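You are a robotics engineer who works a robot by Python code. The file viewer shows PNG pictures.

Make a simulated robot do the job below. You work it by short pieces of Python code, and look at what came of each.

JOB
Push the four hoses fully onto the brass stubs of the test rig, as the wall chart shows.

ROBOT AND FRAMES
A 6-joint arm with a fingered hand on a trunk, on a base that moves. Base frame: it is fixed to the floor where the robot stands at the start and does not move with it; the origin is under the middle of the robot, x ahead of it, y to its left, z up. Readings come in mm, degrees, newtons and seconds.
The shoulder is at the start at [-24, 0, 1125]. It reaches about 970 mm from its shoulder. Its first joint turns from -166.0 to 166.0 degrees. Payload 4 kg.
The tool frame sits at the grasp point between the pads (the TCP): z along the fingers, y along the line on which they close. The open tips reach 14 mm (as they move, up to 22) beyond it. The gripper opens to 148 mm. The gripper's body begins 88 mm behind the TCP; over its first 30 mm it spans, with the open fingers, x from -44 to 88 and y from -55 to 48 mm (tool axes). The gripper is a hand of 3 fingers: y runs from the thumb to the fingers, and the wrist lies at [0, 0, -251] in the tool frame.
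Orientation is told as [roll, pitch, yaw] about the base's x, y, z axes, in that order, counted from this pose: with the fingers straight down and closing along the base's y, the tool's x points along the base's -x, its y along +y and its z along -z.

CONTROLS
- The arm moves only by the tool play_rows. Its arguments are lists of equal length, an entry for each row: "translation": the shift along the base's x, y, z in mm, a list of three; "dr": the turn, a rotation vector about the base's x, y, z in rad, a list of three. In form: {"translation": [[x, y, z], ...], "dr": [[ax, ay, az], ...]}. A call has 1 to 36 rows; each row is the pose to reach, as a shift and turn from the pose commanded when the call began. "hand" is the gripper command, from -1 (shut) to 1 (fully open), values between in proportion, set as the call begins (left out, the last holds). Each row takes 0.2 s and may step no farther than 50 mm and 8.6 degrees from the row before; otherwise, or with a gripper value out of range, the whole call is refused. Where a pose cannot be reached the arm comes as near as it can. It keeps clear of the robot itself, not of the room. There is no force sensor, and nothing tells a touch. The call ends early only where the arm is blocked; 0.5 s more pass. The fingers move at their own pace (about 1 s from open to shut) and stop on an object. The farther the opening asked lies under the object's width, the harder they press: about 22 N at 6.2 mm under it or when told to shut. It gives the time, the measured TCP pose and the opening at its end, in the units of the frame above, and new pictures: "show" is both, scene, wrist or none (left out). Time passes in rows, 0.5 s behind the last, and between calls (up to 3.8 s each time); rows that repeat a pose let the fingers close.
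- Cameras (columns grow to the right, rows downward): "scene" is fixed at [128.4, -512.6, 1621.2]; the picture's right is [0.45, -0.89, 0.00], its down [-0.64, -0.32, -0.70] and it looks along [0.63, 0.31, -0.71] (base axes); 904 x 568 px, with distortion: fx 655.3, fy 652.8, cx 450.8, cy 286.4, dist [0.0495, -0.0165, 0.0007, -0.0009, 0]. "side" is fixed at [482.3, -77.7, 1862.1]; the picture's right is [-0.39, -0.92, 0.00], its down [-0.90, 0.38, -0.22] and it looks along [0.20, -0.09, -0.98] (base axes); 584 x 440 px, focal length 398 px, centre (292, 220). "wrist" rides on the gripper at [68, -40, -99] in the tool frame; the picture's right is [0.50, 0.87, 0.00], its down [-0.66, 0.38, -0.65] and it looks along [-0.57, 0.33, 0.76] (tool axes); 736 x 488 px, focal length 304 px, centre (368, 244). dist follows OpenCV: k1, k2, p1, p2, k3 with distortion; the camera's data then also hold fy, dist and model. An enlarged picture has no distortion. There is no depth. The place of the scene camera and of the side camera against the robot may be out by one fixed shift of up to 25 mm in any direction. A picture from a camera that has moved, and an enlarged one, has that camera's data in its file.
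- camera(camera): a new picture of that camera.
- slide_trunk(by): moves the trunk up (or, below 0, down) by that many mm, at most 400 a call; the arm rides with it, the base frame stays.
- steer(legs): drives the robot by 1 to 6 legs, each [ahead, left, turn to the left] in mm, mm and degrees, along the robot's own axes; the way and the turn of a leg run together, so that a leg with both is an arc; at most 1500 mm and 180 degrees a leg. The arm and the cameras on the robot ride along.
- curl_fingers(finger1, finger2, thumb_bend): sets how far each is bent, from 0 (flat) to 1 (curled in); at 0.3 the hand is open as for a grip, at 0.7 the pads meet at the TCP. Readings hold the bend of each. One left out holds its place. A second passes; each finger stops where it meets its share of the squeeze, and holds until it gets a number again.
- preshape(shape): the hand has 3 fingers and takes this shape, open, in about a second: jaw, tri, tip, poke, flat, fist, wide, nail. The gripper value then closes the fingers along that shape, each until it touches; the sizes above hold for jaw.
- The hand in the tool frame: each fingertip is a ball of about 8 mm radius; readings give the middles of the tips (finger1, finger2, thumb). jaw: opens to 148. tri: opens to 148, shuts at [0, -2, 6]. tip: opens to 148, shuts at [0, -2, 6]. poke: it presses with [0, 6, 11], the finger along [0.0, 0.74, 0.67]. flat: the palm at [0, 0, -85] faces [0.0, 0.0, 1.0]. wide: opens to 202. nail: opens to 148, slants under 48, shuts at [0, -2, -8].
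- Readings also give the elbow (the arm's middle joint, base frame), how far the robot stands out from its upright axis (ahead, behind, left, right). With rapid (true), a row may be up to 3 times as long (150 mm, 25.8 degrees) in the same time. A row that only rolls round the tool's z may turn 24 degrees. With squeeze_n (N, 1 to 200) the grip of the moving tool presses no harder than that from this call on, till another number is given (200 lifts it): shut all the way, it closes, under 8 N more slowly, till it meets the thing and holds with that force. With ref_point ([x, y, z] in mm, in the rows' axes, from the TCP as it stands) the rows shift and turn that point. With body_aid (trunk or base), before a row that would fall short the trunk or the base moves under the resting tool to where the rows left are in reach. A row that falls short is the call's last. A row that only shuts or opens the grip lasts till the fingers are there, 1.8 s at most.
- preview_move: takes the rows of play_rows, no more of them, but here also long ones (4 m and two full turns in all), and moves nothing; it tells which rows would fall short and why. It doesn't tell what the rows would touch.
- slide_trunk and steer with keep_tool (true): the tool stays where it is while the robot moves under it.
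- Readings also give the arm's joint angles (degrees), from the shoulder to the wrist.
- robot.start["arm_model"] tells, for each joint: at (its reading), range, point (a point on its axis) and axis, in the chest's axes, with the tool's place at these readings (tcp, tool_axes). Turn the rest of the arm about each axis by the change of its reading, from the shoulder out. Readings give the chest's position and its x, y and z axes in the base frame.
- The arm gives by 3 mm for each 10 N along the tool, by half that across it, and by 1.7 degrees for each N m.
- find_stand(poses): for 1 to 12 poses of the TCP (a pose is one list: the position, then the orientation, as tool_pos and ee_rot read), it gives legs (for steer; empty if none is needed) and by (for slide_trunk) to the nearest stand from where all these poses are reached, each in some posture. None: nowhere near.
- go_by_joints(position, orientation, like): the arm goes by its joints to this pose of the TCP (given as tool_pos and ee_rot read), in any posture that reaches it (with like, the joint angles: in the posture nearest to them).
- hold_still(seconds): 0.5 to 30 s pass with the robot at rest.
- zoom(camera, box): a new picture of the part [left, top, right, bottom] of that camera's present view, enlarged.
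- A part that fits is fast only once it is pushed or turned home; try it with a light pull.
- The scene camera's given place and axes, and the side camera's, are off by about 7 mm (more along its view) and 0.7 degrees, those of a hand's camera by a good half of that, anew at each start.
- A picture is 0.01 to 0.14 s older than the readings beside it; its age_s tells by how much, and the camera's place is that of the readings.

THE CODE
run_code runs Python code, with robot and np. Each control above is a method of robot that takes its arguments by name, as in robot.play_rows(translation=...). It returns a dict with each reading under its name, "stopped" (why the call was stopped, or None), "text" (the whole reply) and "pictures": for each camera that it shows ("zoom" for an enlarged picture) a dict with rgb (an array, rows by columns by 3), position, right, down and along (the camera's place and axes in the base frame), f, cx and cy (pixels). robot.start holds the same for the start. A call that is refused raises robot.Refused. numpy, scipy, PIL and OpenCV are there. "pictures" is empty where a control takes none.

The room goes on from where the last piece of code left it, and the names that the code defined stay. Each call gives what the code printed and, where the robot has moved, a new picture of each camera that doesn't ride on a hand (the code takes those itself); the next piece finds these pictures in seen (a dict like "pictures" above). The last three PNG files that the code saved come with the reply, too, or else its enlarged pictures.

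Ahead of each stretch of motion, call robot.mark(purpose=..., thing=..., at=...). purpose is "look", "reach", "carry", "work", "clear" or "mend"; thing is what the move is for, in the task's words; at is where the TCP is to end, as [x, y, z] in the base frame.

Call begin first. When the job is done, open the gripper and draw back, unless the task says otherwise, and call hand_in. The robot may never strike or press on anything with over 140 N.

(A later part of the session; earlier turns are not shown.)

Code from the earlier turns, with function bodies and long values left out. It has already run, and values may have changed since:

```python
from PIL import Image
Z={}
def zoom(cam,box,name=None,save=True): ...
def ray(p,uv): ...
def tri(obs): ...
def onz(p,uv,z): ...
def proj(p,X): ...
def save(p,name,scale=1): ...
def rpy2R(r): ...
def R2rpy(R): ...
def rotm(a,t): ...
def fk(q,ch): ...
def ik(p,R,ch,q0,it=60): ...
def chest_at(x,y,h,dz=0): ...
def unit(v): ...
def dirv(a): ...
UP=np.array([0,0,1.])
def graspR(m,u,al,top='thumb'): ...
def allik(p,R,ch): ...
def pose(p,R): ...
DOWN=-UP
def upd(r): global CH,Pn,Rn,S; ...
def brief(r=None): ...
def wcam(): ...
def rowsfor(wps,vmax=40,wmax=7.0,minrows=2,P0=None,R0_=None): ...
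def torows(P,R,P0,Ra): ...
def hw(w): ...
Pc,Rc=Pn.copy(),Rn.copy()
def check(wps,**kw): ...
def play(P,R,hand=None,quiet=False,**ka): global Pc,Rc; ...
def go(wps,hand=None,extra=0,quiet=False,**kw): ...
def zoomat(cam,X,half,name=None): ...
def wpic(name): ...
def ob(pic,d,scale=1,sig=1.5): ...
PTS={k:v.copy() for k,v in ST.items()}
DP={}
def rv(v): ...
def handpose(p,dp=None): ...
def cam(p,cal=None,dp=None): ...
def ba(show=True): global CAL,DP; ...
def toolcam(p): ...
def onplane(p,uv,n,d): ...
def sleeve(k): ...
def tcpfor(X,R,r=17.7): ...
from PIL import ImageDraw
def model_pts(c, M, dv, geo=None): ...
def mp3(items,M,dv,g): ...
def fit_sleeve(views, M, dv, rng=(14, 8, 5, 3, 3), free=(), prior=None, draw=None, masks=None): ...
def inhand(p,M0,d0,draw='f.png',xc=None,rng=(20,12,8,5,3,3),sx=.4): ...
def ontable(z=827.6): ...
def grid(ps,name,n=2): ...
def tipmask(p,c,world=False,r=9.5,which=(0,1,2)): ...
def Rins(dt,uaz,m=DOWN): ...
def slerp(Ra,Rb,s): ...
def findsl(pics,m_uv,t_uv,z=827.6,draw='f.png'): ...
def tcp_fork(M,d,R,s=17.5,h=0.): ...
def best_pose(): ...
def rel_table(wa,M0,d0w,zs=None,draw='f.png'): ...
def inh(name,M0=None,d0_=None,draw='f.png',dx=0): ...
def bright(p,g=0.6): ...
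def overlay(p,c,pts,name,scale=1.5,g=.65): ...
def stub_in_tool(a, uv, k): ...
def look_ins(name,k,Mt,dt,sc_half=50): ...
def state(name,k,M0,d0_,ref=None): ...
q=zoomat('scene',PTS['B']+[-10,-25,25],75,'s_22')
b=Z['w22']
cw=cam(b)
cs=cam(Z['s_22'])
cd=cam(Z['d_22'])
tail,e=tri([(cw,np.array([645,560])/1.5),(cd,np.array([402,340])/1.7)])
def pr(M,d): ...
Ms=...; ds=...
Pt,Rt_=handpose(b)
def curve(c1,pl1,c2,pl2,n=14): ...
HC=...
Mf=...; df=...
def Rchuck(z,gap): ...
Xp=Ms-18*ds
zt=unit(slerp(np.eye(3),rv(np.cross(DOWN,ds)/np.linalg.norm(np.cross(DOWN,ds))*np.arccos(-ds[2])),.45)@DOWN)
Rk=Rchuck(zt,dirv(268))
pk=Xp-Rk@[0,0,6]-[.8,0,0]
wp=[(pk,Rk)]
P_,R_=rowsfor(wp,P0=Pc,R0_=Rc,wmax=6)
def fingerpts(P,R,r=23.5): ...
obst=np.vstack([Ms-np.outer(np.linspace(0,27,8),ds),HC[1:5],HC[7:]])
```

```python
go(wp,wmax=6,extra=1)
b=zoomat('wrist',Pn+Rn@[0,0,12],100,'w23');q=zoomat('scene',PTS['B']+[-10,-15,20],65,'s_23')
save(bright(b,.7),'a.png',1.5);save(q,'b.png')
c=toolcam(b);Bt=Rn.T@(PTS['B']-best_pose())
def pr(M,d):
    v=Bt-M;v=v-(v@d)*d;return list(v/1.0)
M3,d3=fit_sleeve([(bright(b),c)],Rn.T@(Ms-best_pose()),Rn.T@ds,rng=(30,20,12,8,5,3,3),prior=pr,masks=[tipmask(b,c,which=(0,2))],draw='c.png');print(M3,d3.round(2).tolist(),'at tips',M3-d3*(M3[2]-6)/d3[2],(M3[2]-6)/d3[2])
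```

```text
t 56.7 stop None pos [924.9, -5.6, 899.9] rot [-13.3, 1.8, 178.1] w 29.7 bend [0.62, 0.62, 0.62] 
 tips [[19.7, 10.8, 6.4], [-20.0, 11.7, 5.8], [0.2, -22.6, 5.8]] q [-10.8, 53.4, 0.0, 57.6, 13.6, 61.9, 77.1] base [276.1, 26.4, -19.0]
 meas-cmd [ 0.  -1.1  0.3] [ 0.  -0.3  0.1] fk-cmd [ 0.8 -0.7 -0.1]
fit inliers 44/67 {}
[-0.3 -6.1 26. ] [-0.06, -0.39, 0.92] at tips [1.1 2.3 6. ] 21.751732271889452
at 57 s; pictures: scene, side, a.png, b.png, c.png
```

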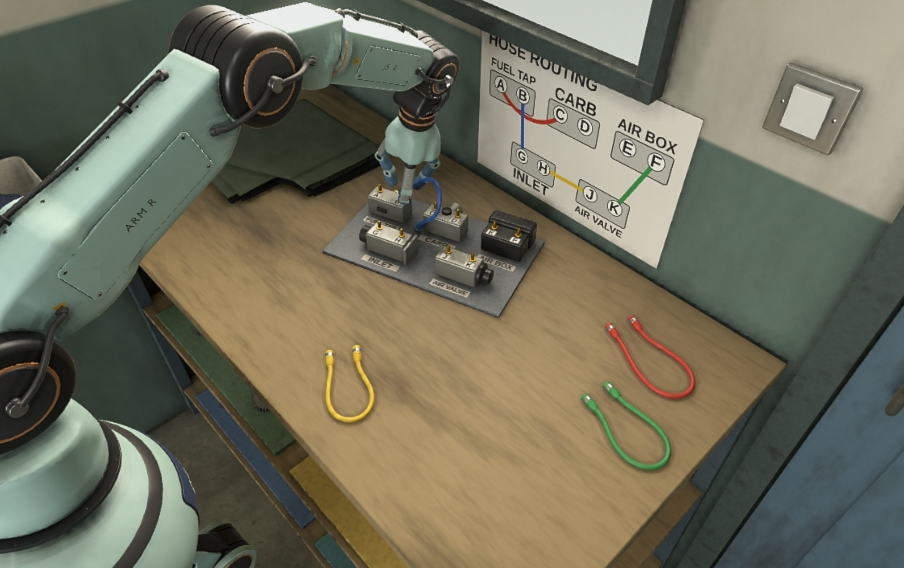

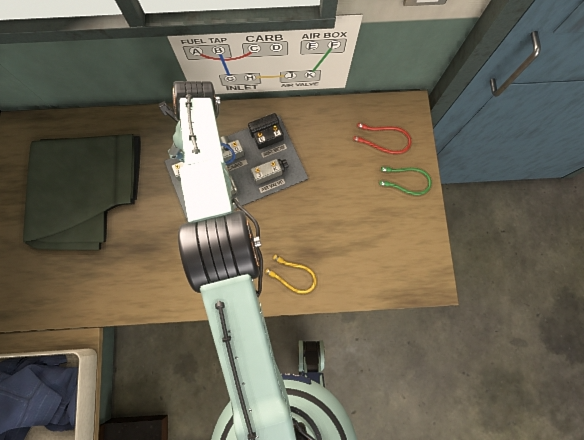

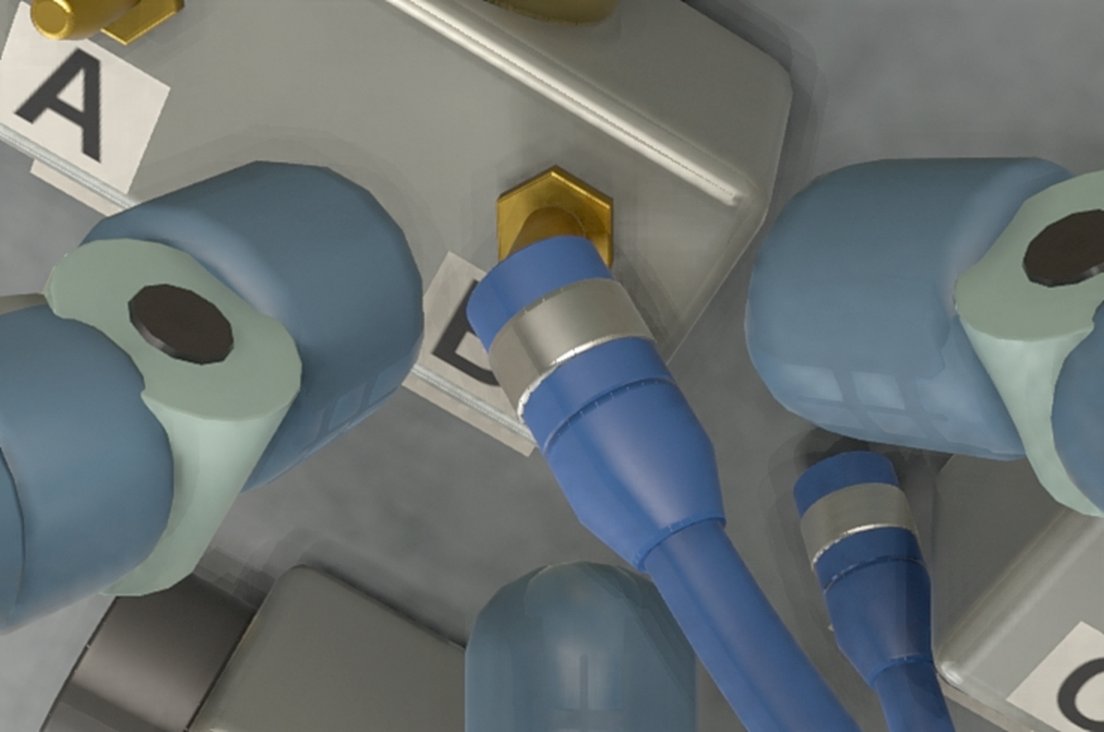

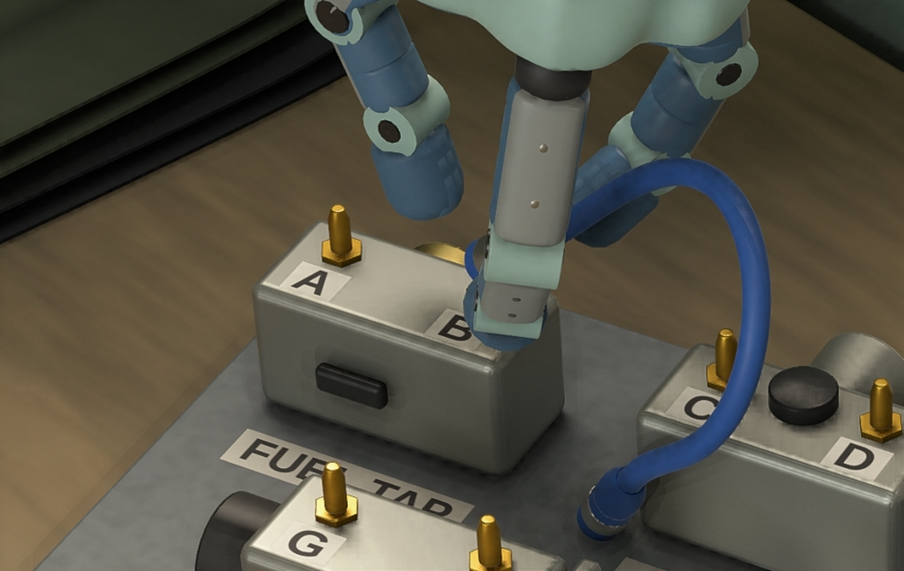

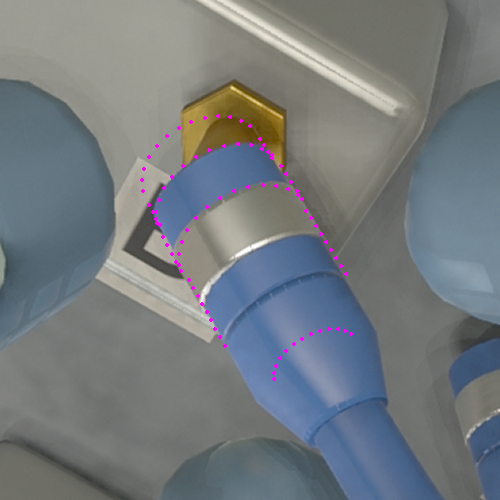

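```python
def init_from(c,m_uv,t_uv,Xnear,hint):
    o,v=ray(c,m_uv);M=o+v*((Xnear-o)@v);o,v=ray(c,t_uv);t0=(M-o)@v;h=np.linalg.norm(o+v*t0-M);k=np.sqrt(max(27**2-h*h,0))
    return M,max([unit(M-(o+v*(t0+s*k))) for s in(1,-1)],key=lambda d:d@hint)
ob('w23',dict(A=(50,15)),1.5,1.5);ba(False);Pt,Rt_=handpose(b);Bt=Rt_.T@(PTS['B']-Pt);c=toolcam(b)
Mi,di=init_from(c,np.array([538,290])/1.5,np.array([682,548])/1.5,Bt,np.array([0,-.5,.8]))
M3,d3=fit_sleeve([(bright(b),c)],Mi,di,rng=(12,8,5,3,3),prior=pr,masks=[tipmask(b,c,which=(0,2))],draw='c.png');print(M3,d3.round(2).tolist(),'at tips',M3-d3*(M3[2]-6)/d3[2],(M3[2]-6)/d3[2])
Ms=Pt+Rt_@M3;ds=Rt_@d3;print(Ms-PTS['B'],ds.round(3).tolist(),'lean',np.degrees(np.arccos(-ds[2])),'toward',np.degrees(np.arctan2(-ds[1],-ds[0])),Pt-Pc)
```

```text
fit inliers 87/96 {}
[ 0.1 -5.3 23.1] [0.11, -0.57, 0.81] at tips [-2.3  6.7  6. ] 21.0029258458026
[-0.3 -0.5 -2.7] [0.155, 0.739, -0.655] lean 49.04818338825913 toward -101.86043421611929 [ 0.6 -0.7  0.1]
at 57 s; pictures: c.png
```

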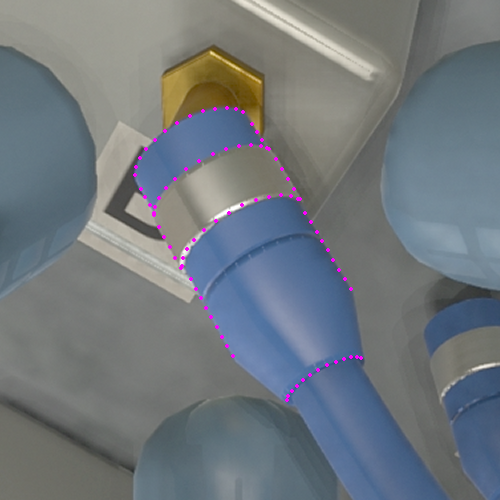

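```python
def tiltto(d,ang):
    ax=unit(np.cross(DOWN,d));return rv(ax*np.radians(ang))@DOWN
Xp=Ms-17*ds
Rk=Rchuck(tiltto(ds,30),dirv(260));pk=Xp-Rk@[0,0.5,6]-(Pt-Pc);print(pk)
go([(pk,Rk)],wmax=5,extra=1)
b=zoomat('wrist',Pn+Rn@[0,0,12],100,'w24');c=toolcam(b);Bt=Rn.T@(PTS['B']-best_pose())
M3,d3=fit_sleeve([(bright(b),c)],Rn.T@(Ms-best_pose()),Rn.T@ds,rng=(20,12,8,5,3,3),prior=pr,masks=[tipmask(b,c,which=(0,2))],draw='c.png');print(M3,d3.round(2).tolist(),'at tips',M3-d3*(M3[2]-6)/d3[2],(M3[2]-6)/d3[2])
save(bright(b,.7),'a.png')
```

```text
[922.8  -9.2 895. ]
t 58.4 stop None pos [924.3, -9.2, 895.5] rot [-29.9, 1.3, 169.8] w 29.7 bend [0.62, 0.62, 0.62] 
 tips [[19.7, 10.8, 6.4], [-20.0, 11.7, 5.8], [0.2, -22.6, 5.8]] q [-4.4, 54.8, 0.0, 60.0, 33.3, 63.2, 68.3] base [276.1, 26.4, -19.0]
 meas-cmd [ 1.5 -0.   0.5] [-0.1 -0.2 -0.2] fk-cmd [-0.1 -1.4  0.4]
fit inliers 86/95 {}
[ 0.6 -5.3 22.5] [0.01, -0.33, 0.94] at tips [0.4 0.5 6. ] 17.491608361789147
at 58 s; pictures: scene, side, c.png, a.png
```

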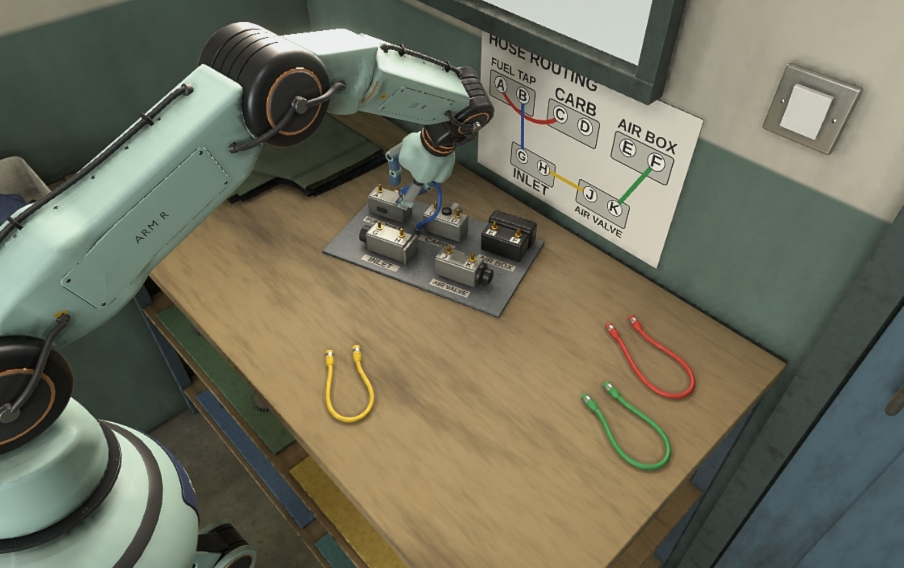

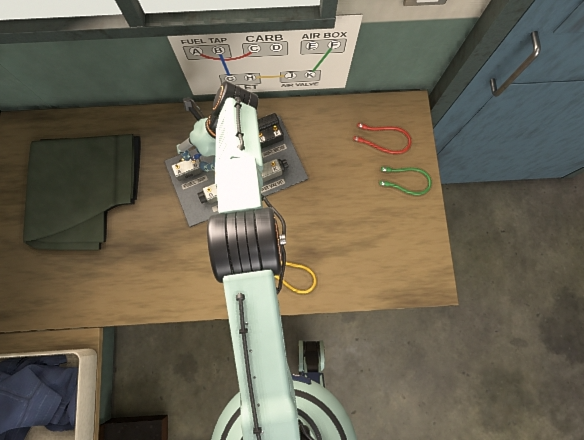

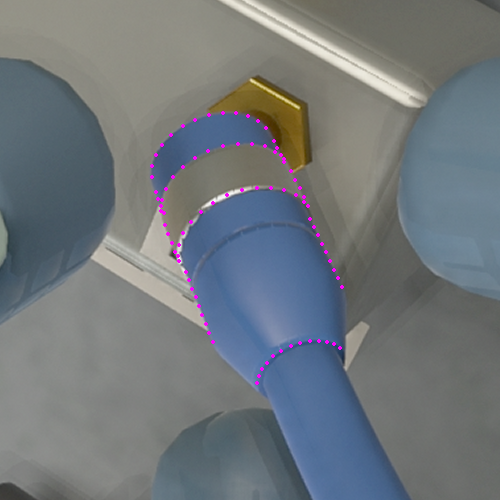

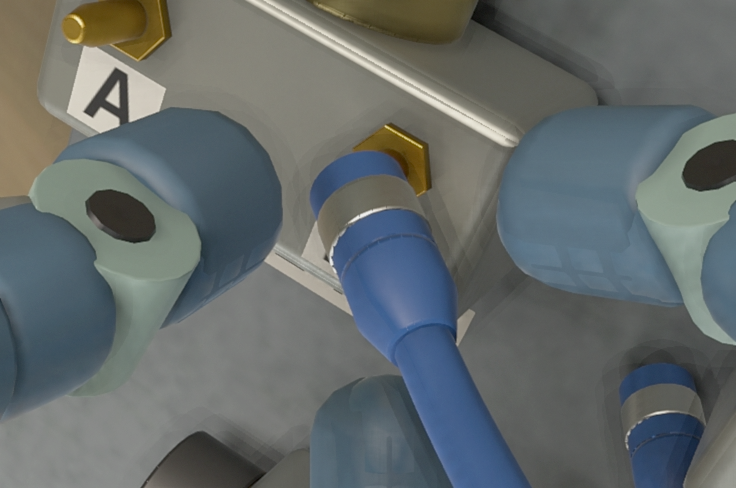

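```python
play([Pc]*2,[Rc]*2,hand=-1,squeeze_n=14)
b=zoomat('wrist',Pn+Rn@[0,0,12],100,'w25');q=zoomat('scene',PTS['B']+[-10,-15,20],65,'s_25')
grid([bright(b,.7),q],'a.png');save(zoomat('side',PTS['B']+[-10,-15,20],49,'d_25'),'b.png',1.5)
```

```text
t 59.9 stop None pos [924.5, -8.7, 895.2] rot [-29.9, 1.3, 169.8] w 9.6 bend [0.68, 0.7, 0.67] 
 tips [[11.3, 5.8, 5.4], [-8.5, 4.8, 5.0], [0.4, -12.0, 5.8]] q [-4.5, 54.9, 0.0, 59.9, 33.3, 63.2, 68.3] base [276.1, 26.4, -19.0]
 meas-cmd [1.7 0.5 0.2] [-0.1 -0.2 -0.2] fk-cmd [ 0.4 -0.1 -0.2]
at 60 s; pictures: scene, side, a.png, b.png
```

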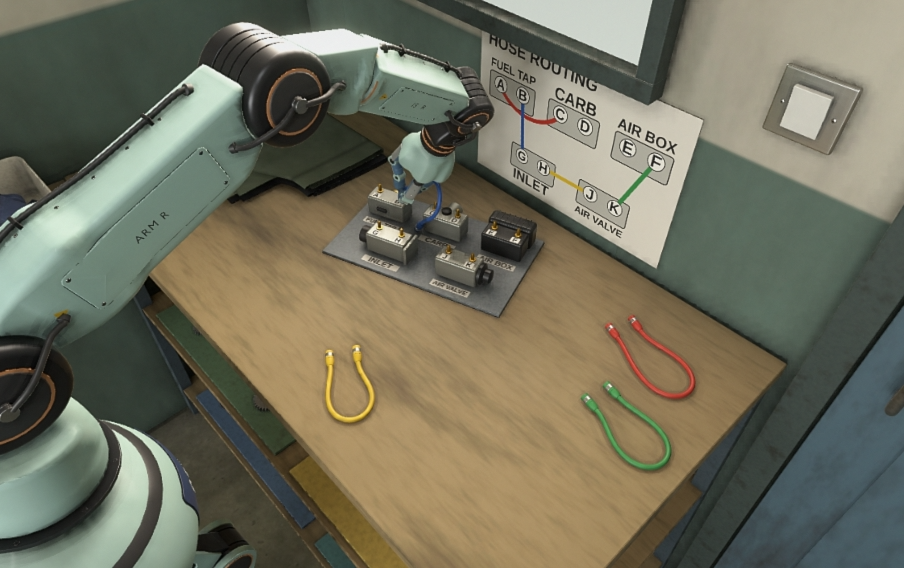

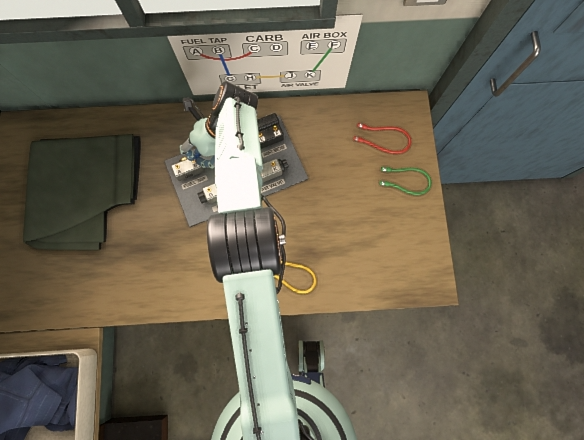

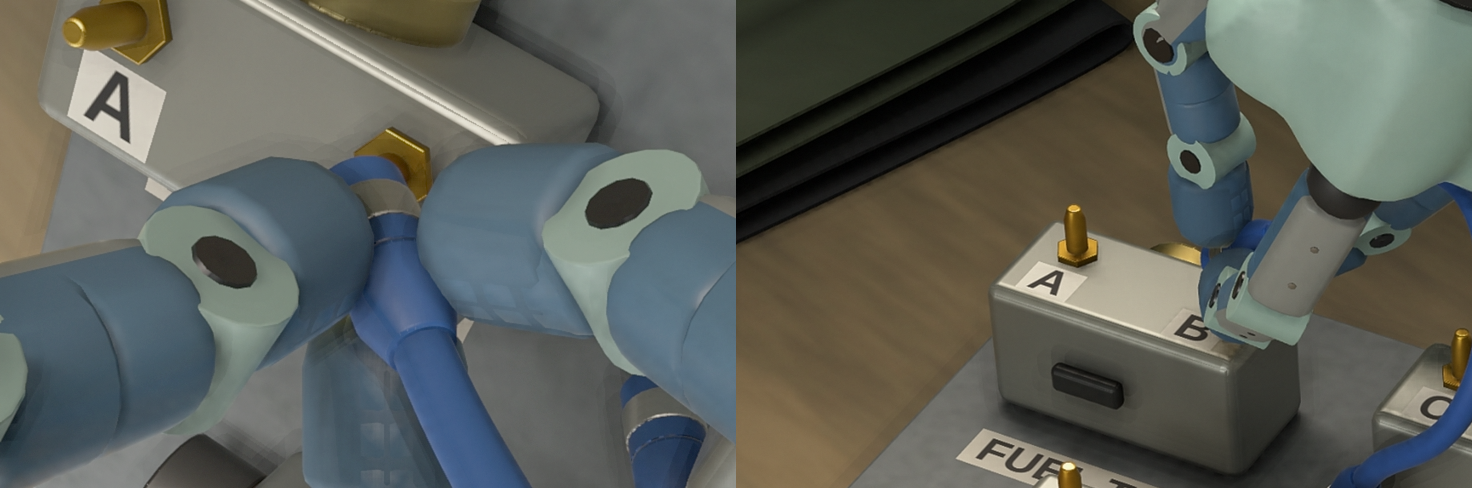

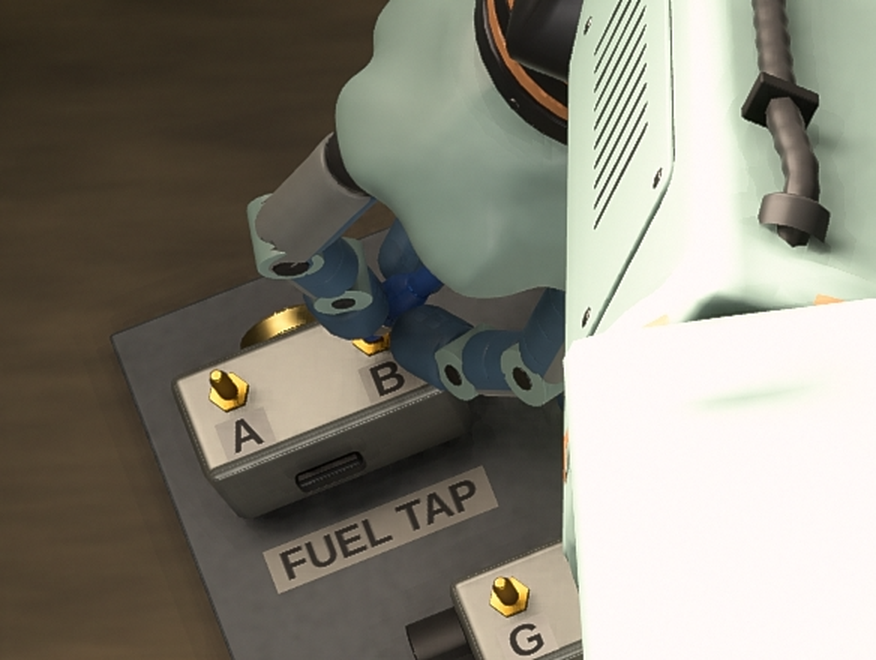

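```python
c=toolcam(b);Bt=Rn.T@(PTS['B']-best_pose())
M3,d3=fit_sleeve([(bright(b),c)],M3,d3,rng=(8,5,3,3),prior=lambda M,d:list(((M-d*(M[2]-5.5)/d[2])[:2]-[1,0])/.3),masks=[tipmask(b,c,which=(0,2))],draw='c.png');print(M3,d3.round(3).tolist())
Mt,dt=M3,d3
dw=Rc@dt;ax=np.cross(dw,DOWN);ang=np.arcsin(np.linalg.norm(ax));ax=unit(ax)
M0=Pc+Rc@Mt;M1_=PTS['B']+[0,0,-3.3]-np.array([.6,-.4,.2]);print(M0,M1_,np.degrees(ang))
ss=np.array([.04,.12,.24,.37,.5,.63,.76,.88,.96,1,1])
Rr=[rv(ax*ang*s)@Rc for s in ss];Pp=[M0+(M1_-M0)*s-r@Mt for s,r in zip(ss,Rr)]
robot.mark(purpose='work',thing='blue hose onto stub B',at=(Pp[-1]+[0,0,-11]).tolist())
play(Pp,Rr)
def chuckfit(name,Mt,dt,k,half=90):
    b=zoomat('wrist',Pn+Rn@[0,0,14],half,'w'+name);c=toolcam(b);ctr=b['tips'].mean(0)
    M,d=fit_sleeve([(bright(b),c)],Mt,dt,rng=(14,8,5,3,3),prior=lambda M,d:list(((M-d*(M[2]-ctr[2])/d[2])[:2]-ctr[:2]-[0,.4])/.3),masks=[tipmask(b,c,which=(0,2))],draw='f.png')
    print('M',M,'d',d.round(3).tolist(),'world dir',(Rn@d).round(3).tolist(),'s %.1f'%((M[2]-ctr[2])/d[2]),'mouth-stub',best_pose()+Rn@M-PTS[k])
    q=zoomat('scene',PTS[k]+[0,0,8],45,'s_'+name);b2=bright(b,.75)
    im=Image.fromarray(b2['rgb']);dr=ImageDraw.Draw(im)
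    for u in proj(c,Rn.T@(PTS[k]-best_pose())+np.outer([0,14],Rn.T@DOWN)):dr.ellipse([u[0]-2,u[1]-2,u[0]+2,u[1]+2],fill='cyan')
    b2['rgb']=np.array(im)
    qq=dict(q);qq['rgb']=np.array(Image.fromarray(np.array(q['rgb']).astype(np.uint8)).resize((773,488),Image.LANCZOS))
    grid([b2,qq],'a.png');return M,d
Mt,dt=chuckfit('26',Mt,dt,'B')
```

```text
fit inliers 40/43 {}
[ 0.7 -5.2 21.1] [-0.009, -0.306, 0.952]
[926.4   5.5 879.3] [926.2   6.1 877.8] 47.823016478979376
t 62.2 stop None pos [925.2, 7.5, 900.4] rot [17.8, 0.7, 170.5] w 9.7 bend [0.68, 0.69, 0.67] 
 tips [[11.3, 5.8, 5.4], [-9.0, 5.3, 5.0], [-0.6, -11.1, 5.0]] q [-23.3, 57.3, 0.0, 51.3, -21.8, 69.5, 112.3] base [276.1, 26.4, -19.0]
 meas-cmd [-0.4 -0.2  1. ] [ 0.  -0.2 -0.2] fk-cmd [ 0.5 -0.7  0.6]
fit inliers 41/45 {}
M [ 0.6 -5.4 21.2] d [-0.003, -0.335, 0.942] world dir [0.014, 0.029, -0.999] s 17.1 mouth-stub [-0.6  0.1 -2.9]
at 63 s; pictures: scene, side, c.png, f.png, a.png
```

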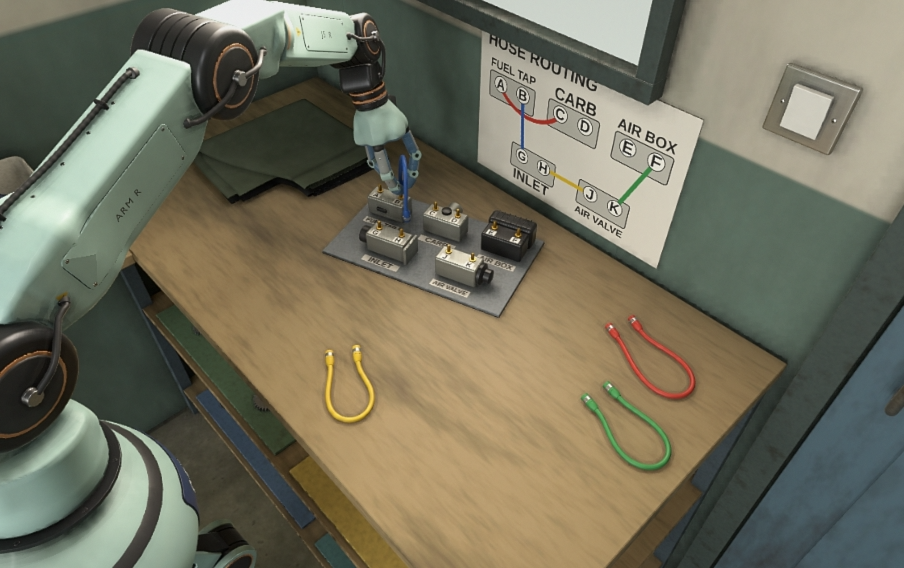

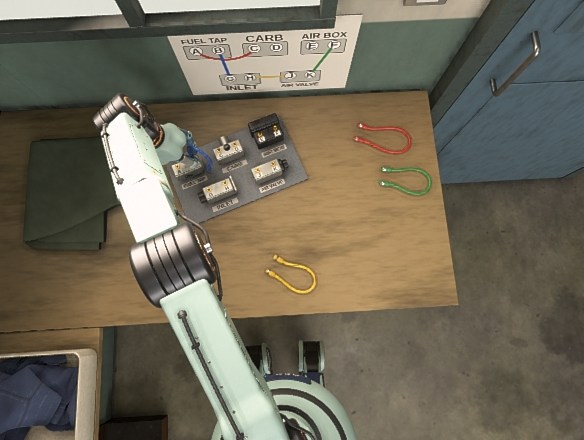

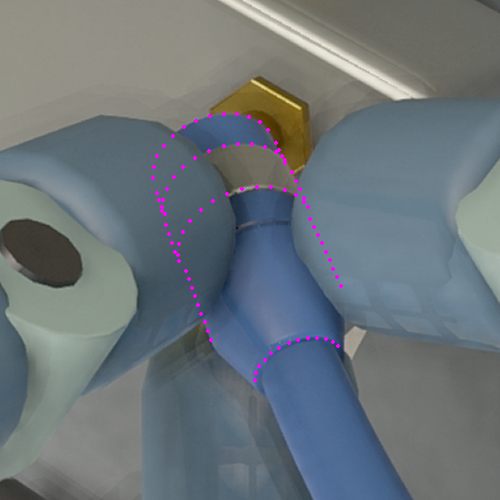

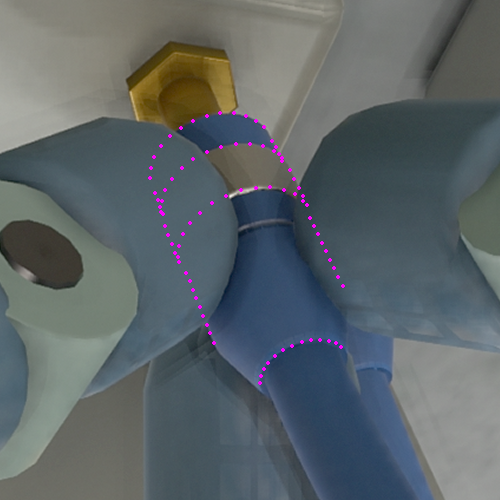

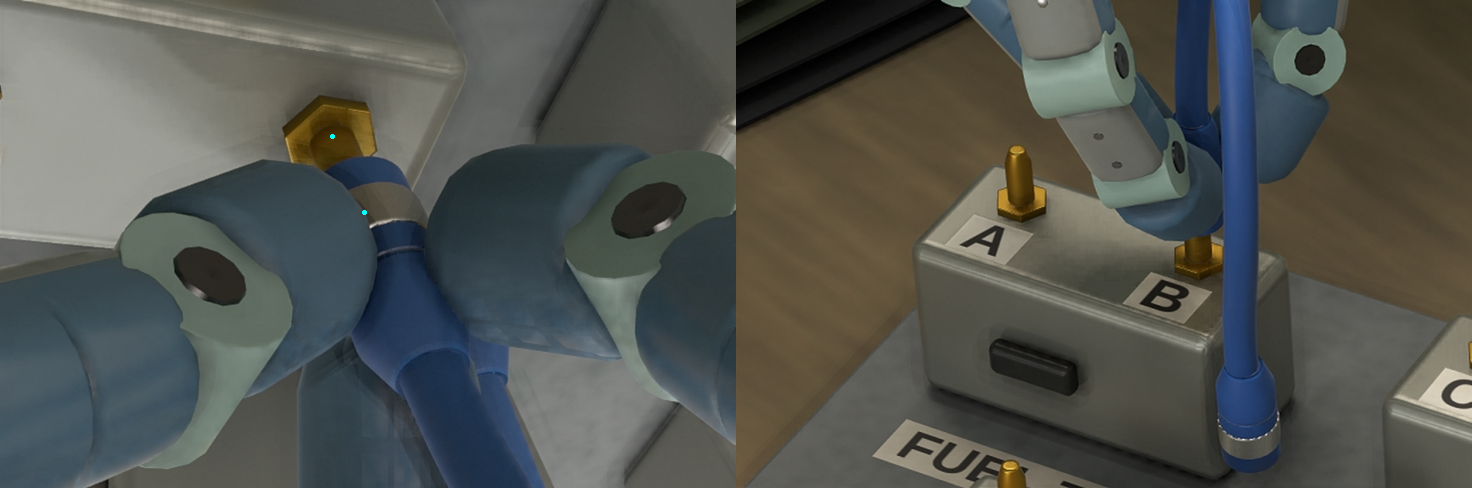

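```python
p=Pc.copy();ud=unit(np.r_[(-Rc[:,2])[:2],0])
play([p]+[p+[0,0,-h]+ud*h*.1 for h in(1.5,3.5,5.5,7)],[Rc]*5,hand=-1,squeeze_n=200)
Mt,dt=chuckfit('27',Mt,dt,'B')
```

```text
t 64.1 stop None pos [925.6, 8.2, 894.9] rot [17.8, 0.7, 170.6] w 10.3 bend [0.68, 0.7, 0.67] 
 tips [[11.2, 6.0, 5.7], [-7.2, 5.0, 4.2], [-0.1, -9.6, 5.2]] q [-23.4, 57.9, 0.0, 51.0, -21.9, 69.2, 112.6] base [276.1, 26.4, -19.0]
 meas-cmd [-0.1 -0.2  2.5] [ 0.  -0.2 -0.1] fk-cmd [1.1 1.1 2.2]
fit inliers 36/40 {}
M [ 0.8 -4.3 19.9] d [-0.028, -0.275, 0.961] world dir [-0.02, -0.029, -0.999] s 15.5 mouth-stub [ 0.1  1.  -6.8]
at 64 s; pictures: scene, side, f.png, a.png
```

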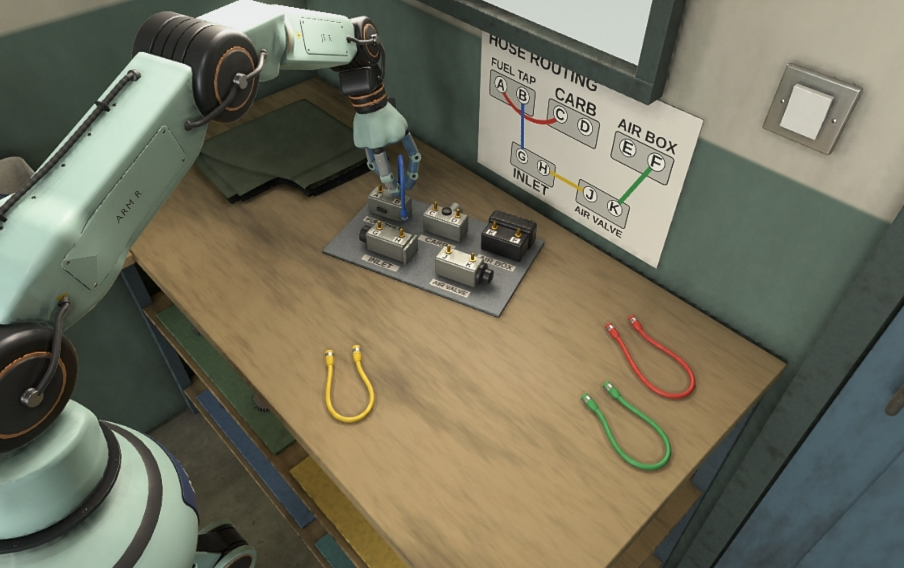

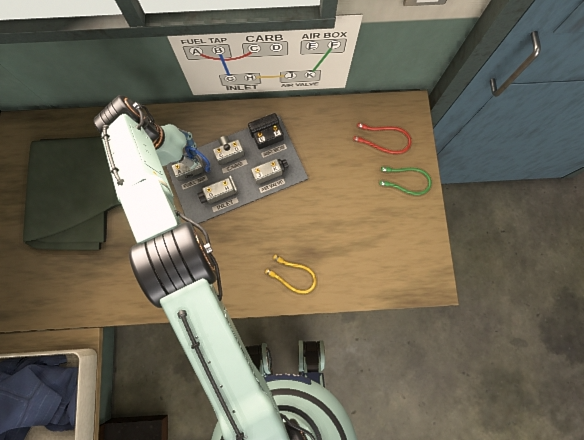

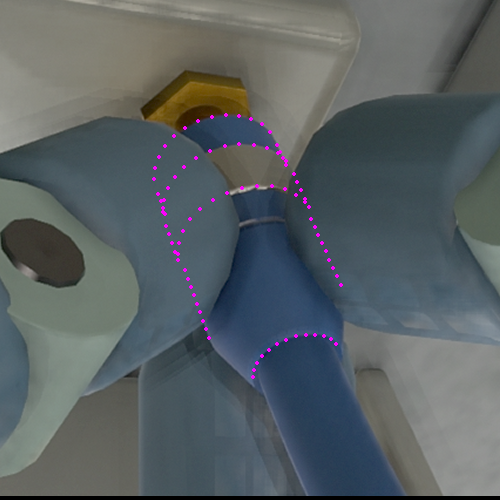

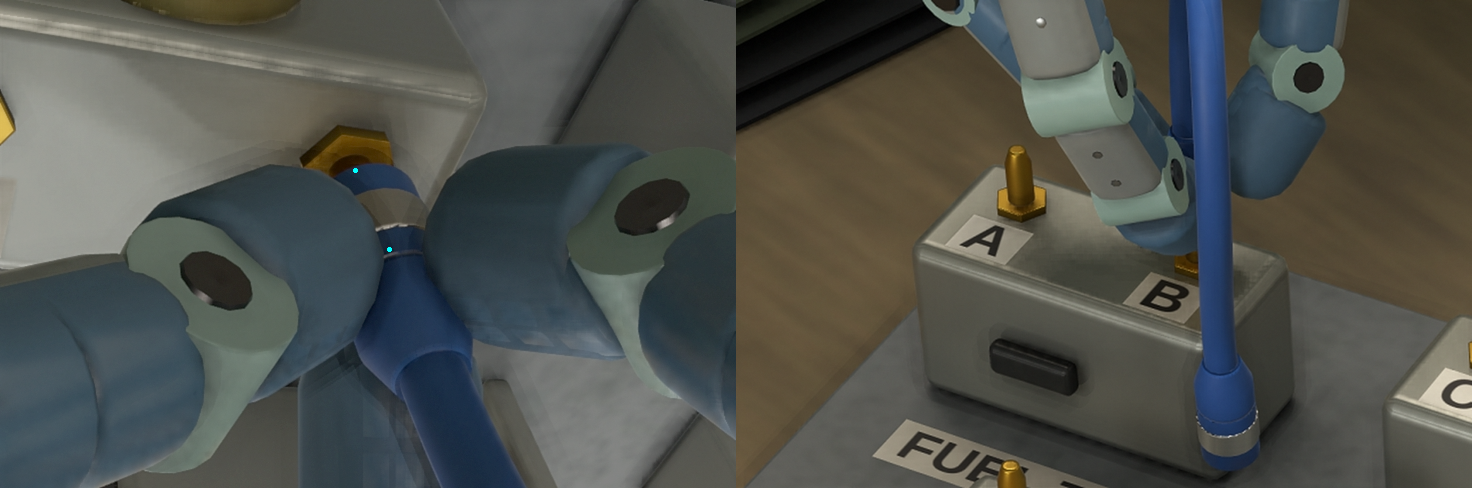

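```python
p=Pc.copy()
play([p+[0,0,-h] for h in(2,4.5,7,9,10,10)],[Rc]*6)
Mt,dt=chuckfit('28',Mt,dt,'B')
```

```text
t 65.9 stop None pos [925.5, 8.7, 888.1] rot [17.7, 0.9, 170.6] w 9.7 bend [0.68, 0.7, 0.68] 
 tips [[11.2, 6.8, 5.6], [-8.2, 6.1, 3.7], [-0.1, -8.8, 4.0]] q [-23.4, 58.3, 0.0, 51.3, -22.0, 68.5, 112.9] base [276.1, 26.4, -19.0]
 meas-cmd [-0.2  0.3  5.7] [ 0.1 -0.4 -0.1] fk-cmd [0.5 1.6 6. ]
fit inliers 37/38 {}
M [ 0.7 -3.3 20.2] d [-0.022, -0.295, 0.955] world dir [-0.007, -0.008, -1.0] s 16.6 mouth-stub [ -0.5   0.5 -13.3]
at 66 s; pictures: scene, side, f.png, a.png
```

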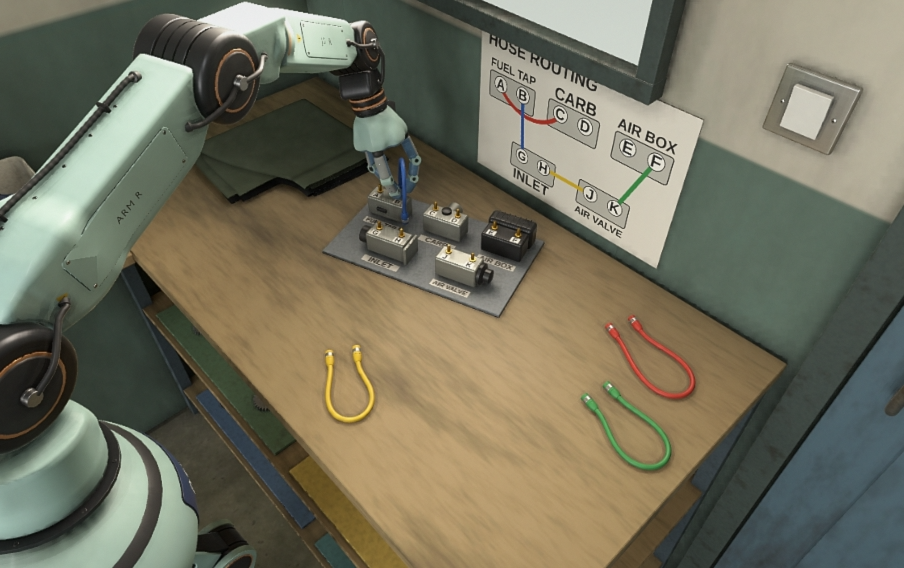

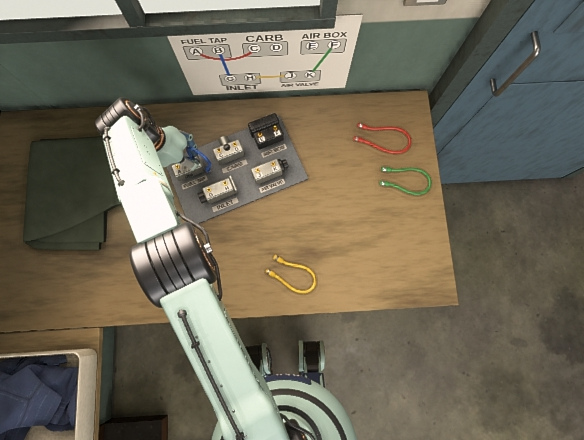

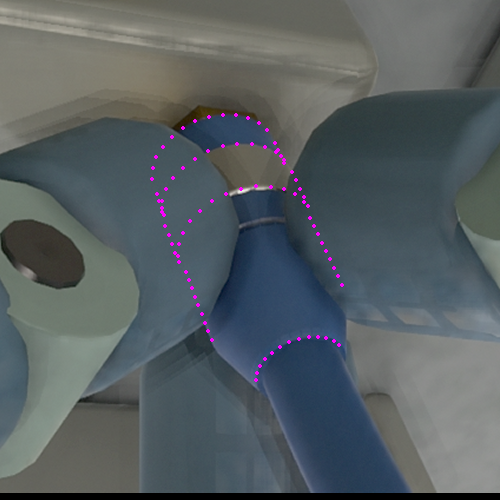

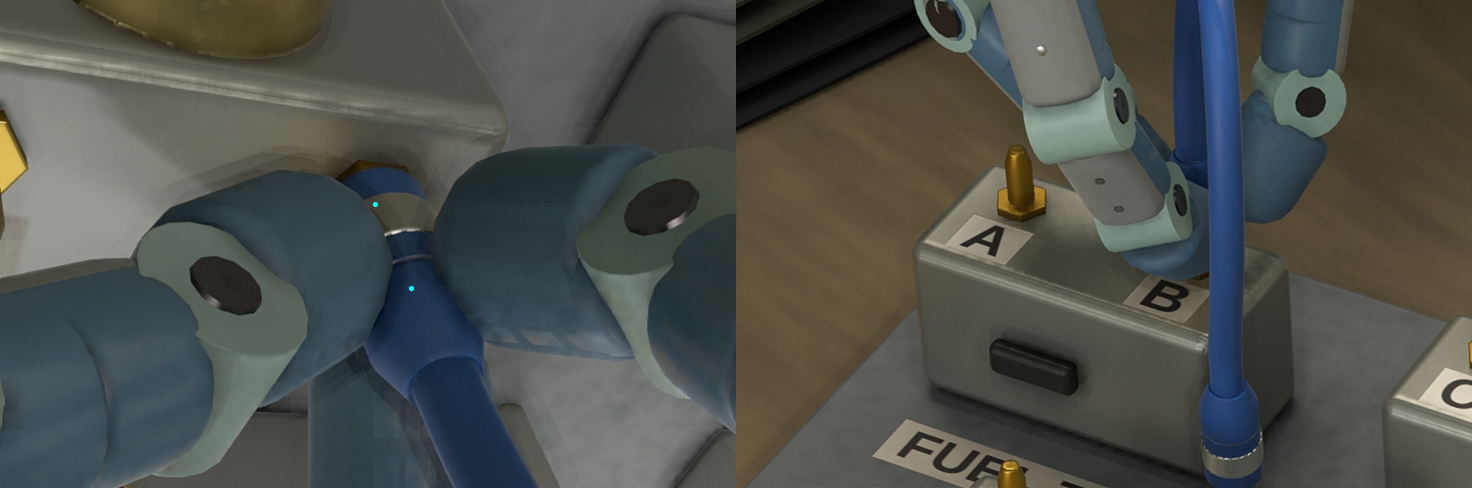

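```python
p=Pc.copy()
play([p+[0,0,-h] for h in(1.5,3,3)],[Rc]*3)
Mt,dt=chuckfit('29',Mt,dt,'B');A1=Image.open('a.png').copy()
play([p+[0,0,h] for h in(0,3.5,6,7.5,7.5)],[Rc]*5)
Mt,dt=chuckfit('30',Mt,dt,'B')
Image.fromarray(np.vstack([np.array(A1),np.array(Image.open('a.png'))])).save('a.png')
```

```text
t 66.6 stop None pos [925.7, 10.0, 888.4] rot [17.8, 1.0, 170.5] w 10.6 bend [0.68, 0.7, 0.68] 
 tips [[11.2, 6.8, 5.6], [-7.9, 6.0, 4.6], [-0.1, -8.8, 4.0]] q [-23.4, 58.6, 0.0, 51.0, -22.1, 68.6, 113.0] base [276.0, 26.4, -19.0]
 meas-cmd [0.  1.6 9. ] [-0.  -0.5 -0.2] fk-cmd [-0.5  0.5  8.4]
fit inliers 41/42 {}
M [ 0.8 -2.9 19.4] d [-0.024, -0.293, 0.956] world dir [-0.009, -0.011, -1.0] s 15.3 mouth-stub [ -0.8   0.4 -12.5]
t 68.1 stop None pos [926.1, 8.3, 888.4] rot [17.5, 0.6, 170.6] w 10.5 bend [0.68, 0.7, 0.68] 
 tips [[11.2, 6.8, 5.6], [-8.0, 4.4, 5.2], [-0.8, -10.0, 3.9]] q [-23.3, 58.2, 0.0, 51.3, -21.8, 68.7, 112.6] base [276.1, 26.4, -19.0]
 meas-cmd [ 0.4 -0.1 -1.5] [ 0.3 -0.1 -0.1] fk-cmd [-0.4  0.5 -0.2]
fit inliers 40/40 {}
M [ 0.8 -4.  20.6] d [-0.017, -0.295, 0.955] world dir [-0.007, -0.005, -1.0] s 16.4 mouth-stub [ -0.5   0.3 -13. ]
at 68 s; pictures: scene, side, f.png, a.png
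```

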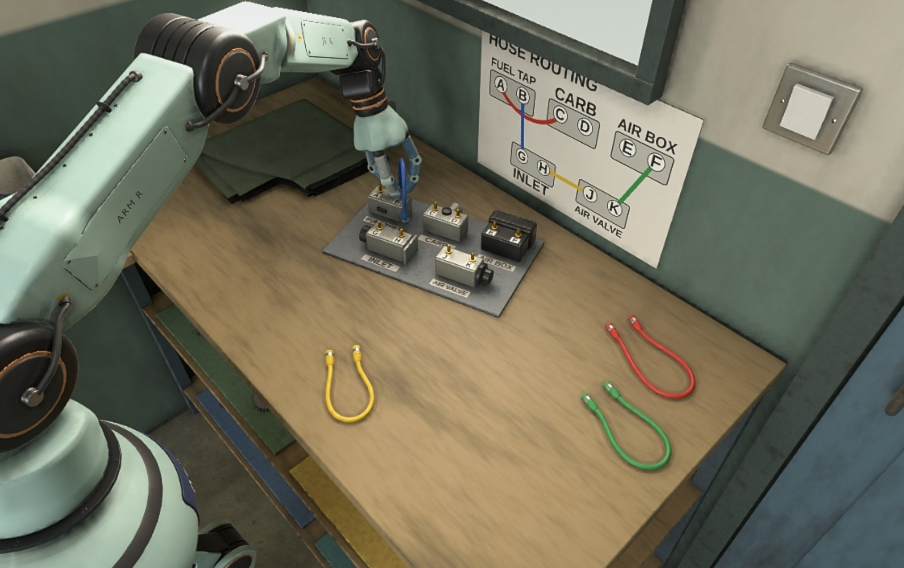

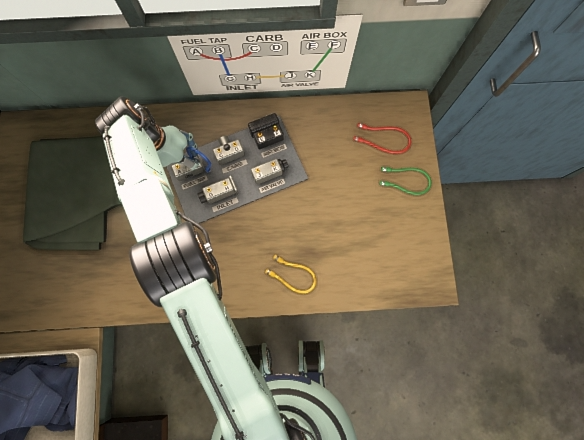

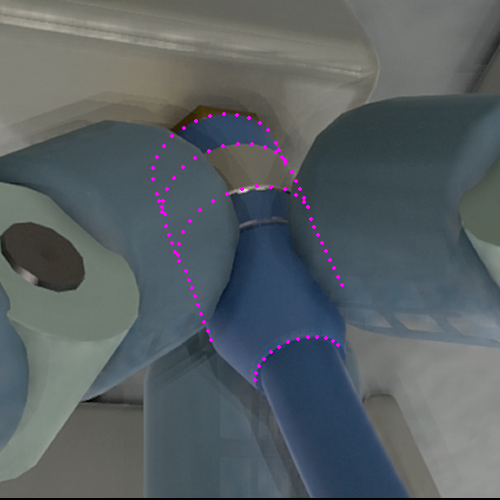

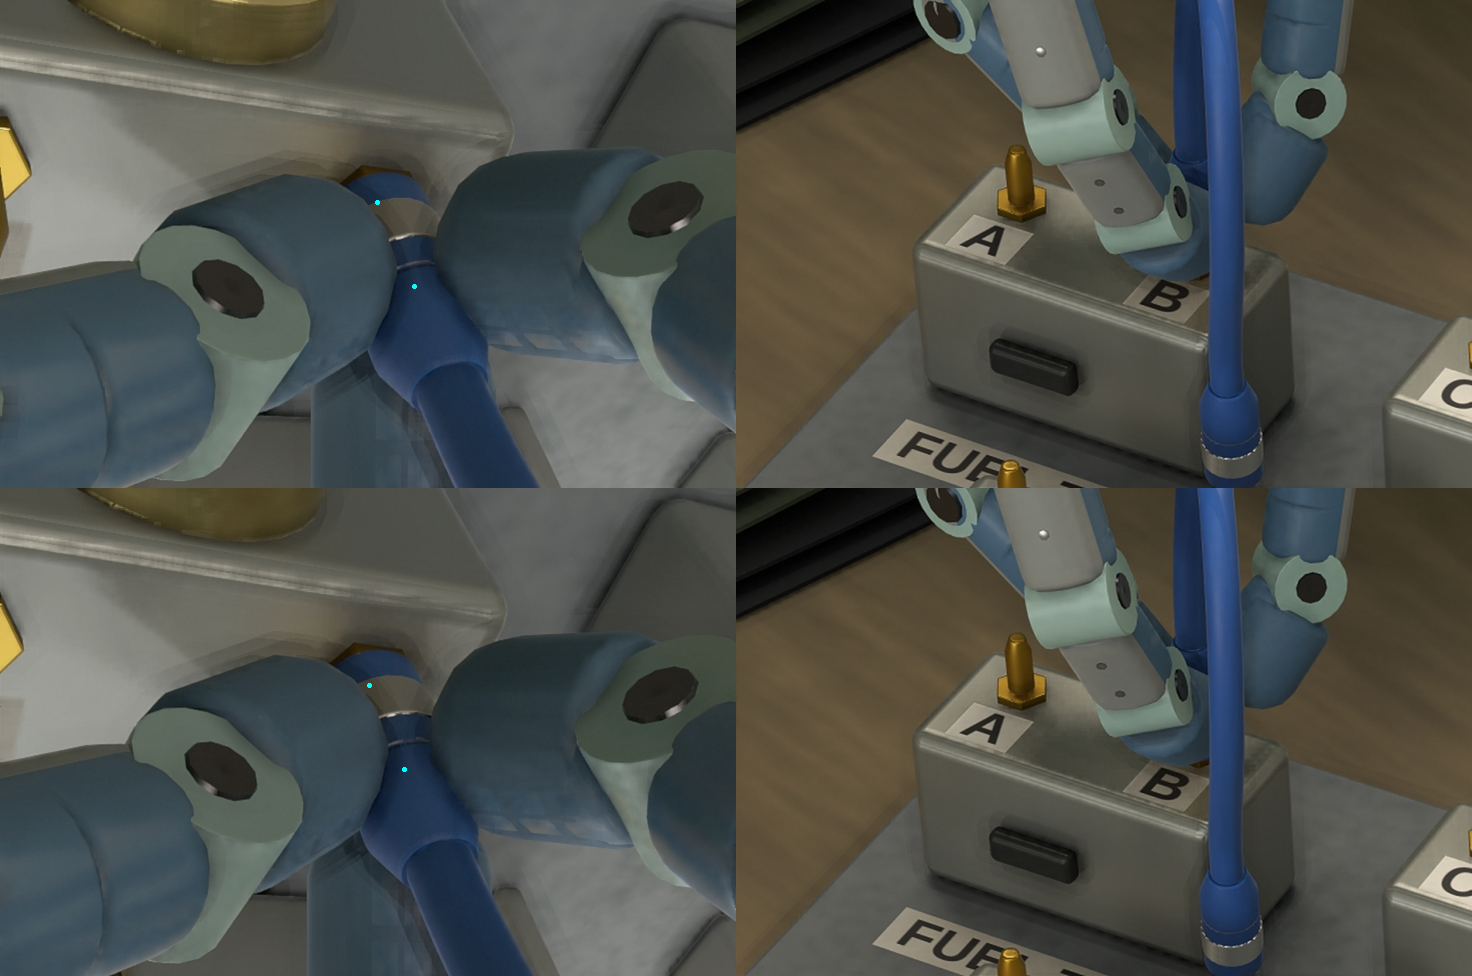

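```python
robot.mark(purpose='clear',thing='blue hose on stub B',at=(Pc+[-5,35,25]).tolist())
p=Pc.copy()
R2=rv(np.radians(15)*UP)@Rc
P_,R_=rowsfor([(p+[1,8,10],Rc),(p+[-5,35,27],R2)],P0=Pc,R0_=Rc,vmax=15)
play(np.vstack([p+[0,0,-1],P_]),np.concatenate([[Rc],R_]),hand=hw(34))
q=zoomat('scene',PTS['B']+[-10,-10,20],75,'s_31');save(q,'a.png')
b=zoomat('wrist',PTS['B']+[-5,-5,-5],80,'w31');save(bright(b,.75),'b.png',1.5)
save(zoomat('side',PTS['B']+[-10,-15,20],49,'d_31'),'c.png',1.5)
```

```text
t 69.8 stop None pos [922.2, 42.9, 916.3] rot [17.8, 0.9, -174.4] w 33.4 bend [0.61, 0.6, 0.61] 
 tips [[22.0, 11.8, 5.9], [-22.3, 13.9, 6.2], [0.2, -24.8, 5.5]] q [-26.7, 51.9, 0.0, 59.9, -23.9, 63.2, 103.3] base [276.1, 26.4, -19.0]
 meas-cmd [ 1.5 -0.5 -0.6] [ 0.1 -0.4 -0.1] fk-cmd [1.5 0.4 0.3]
at 70 s; pictures: scene, side, a.png, b.png, c.png
```

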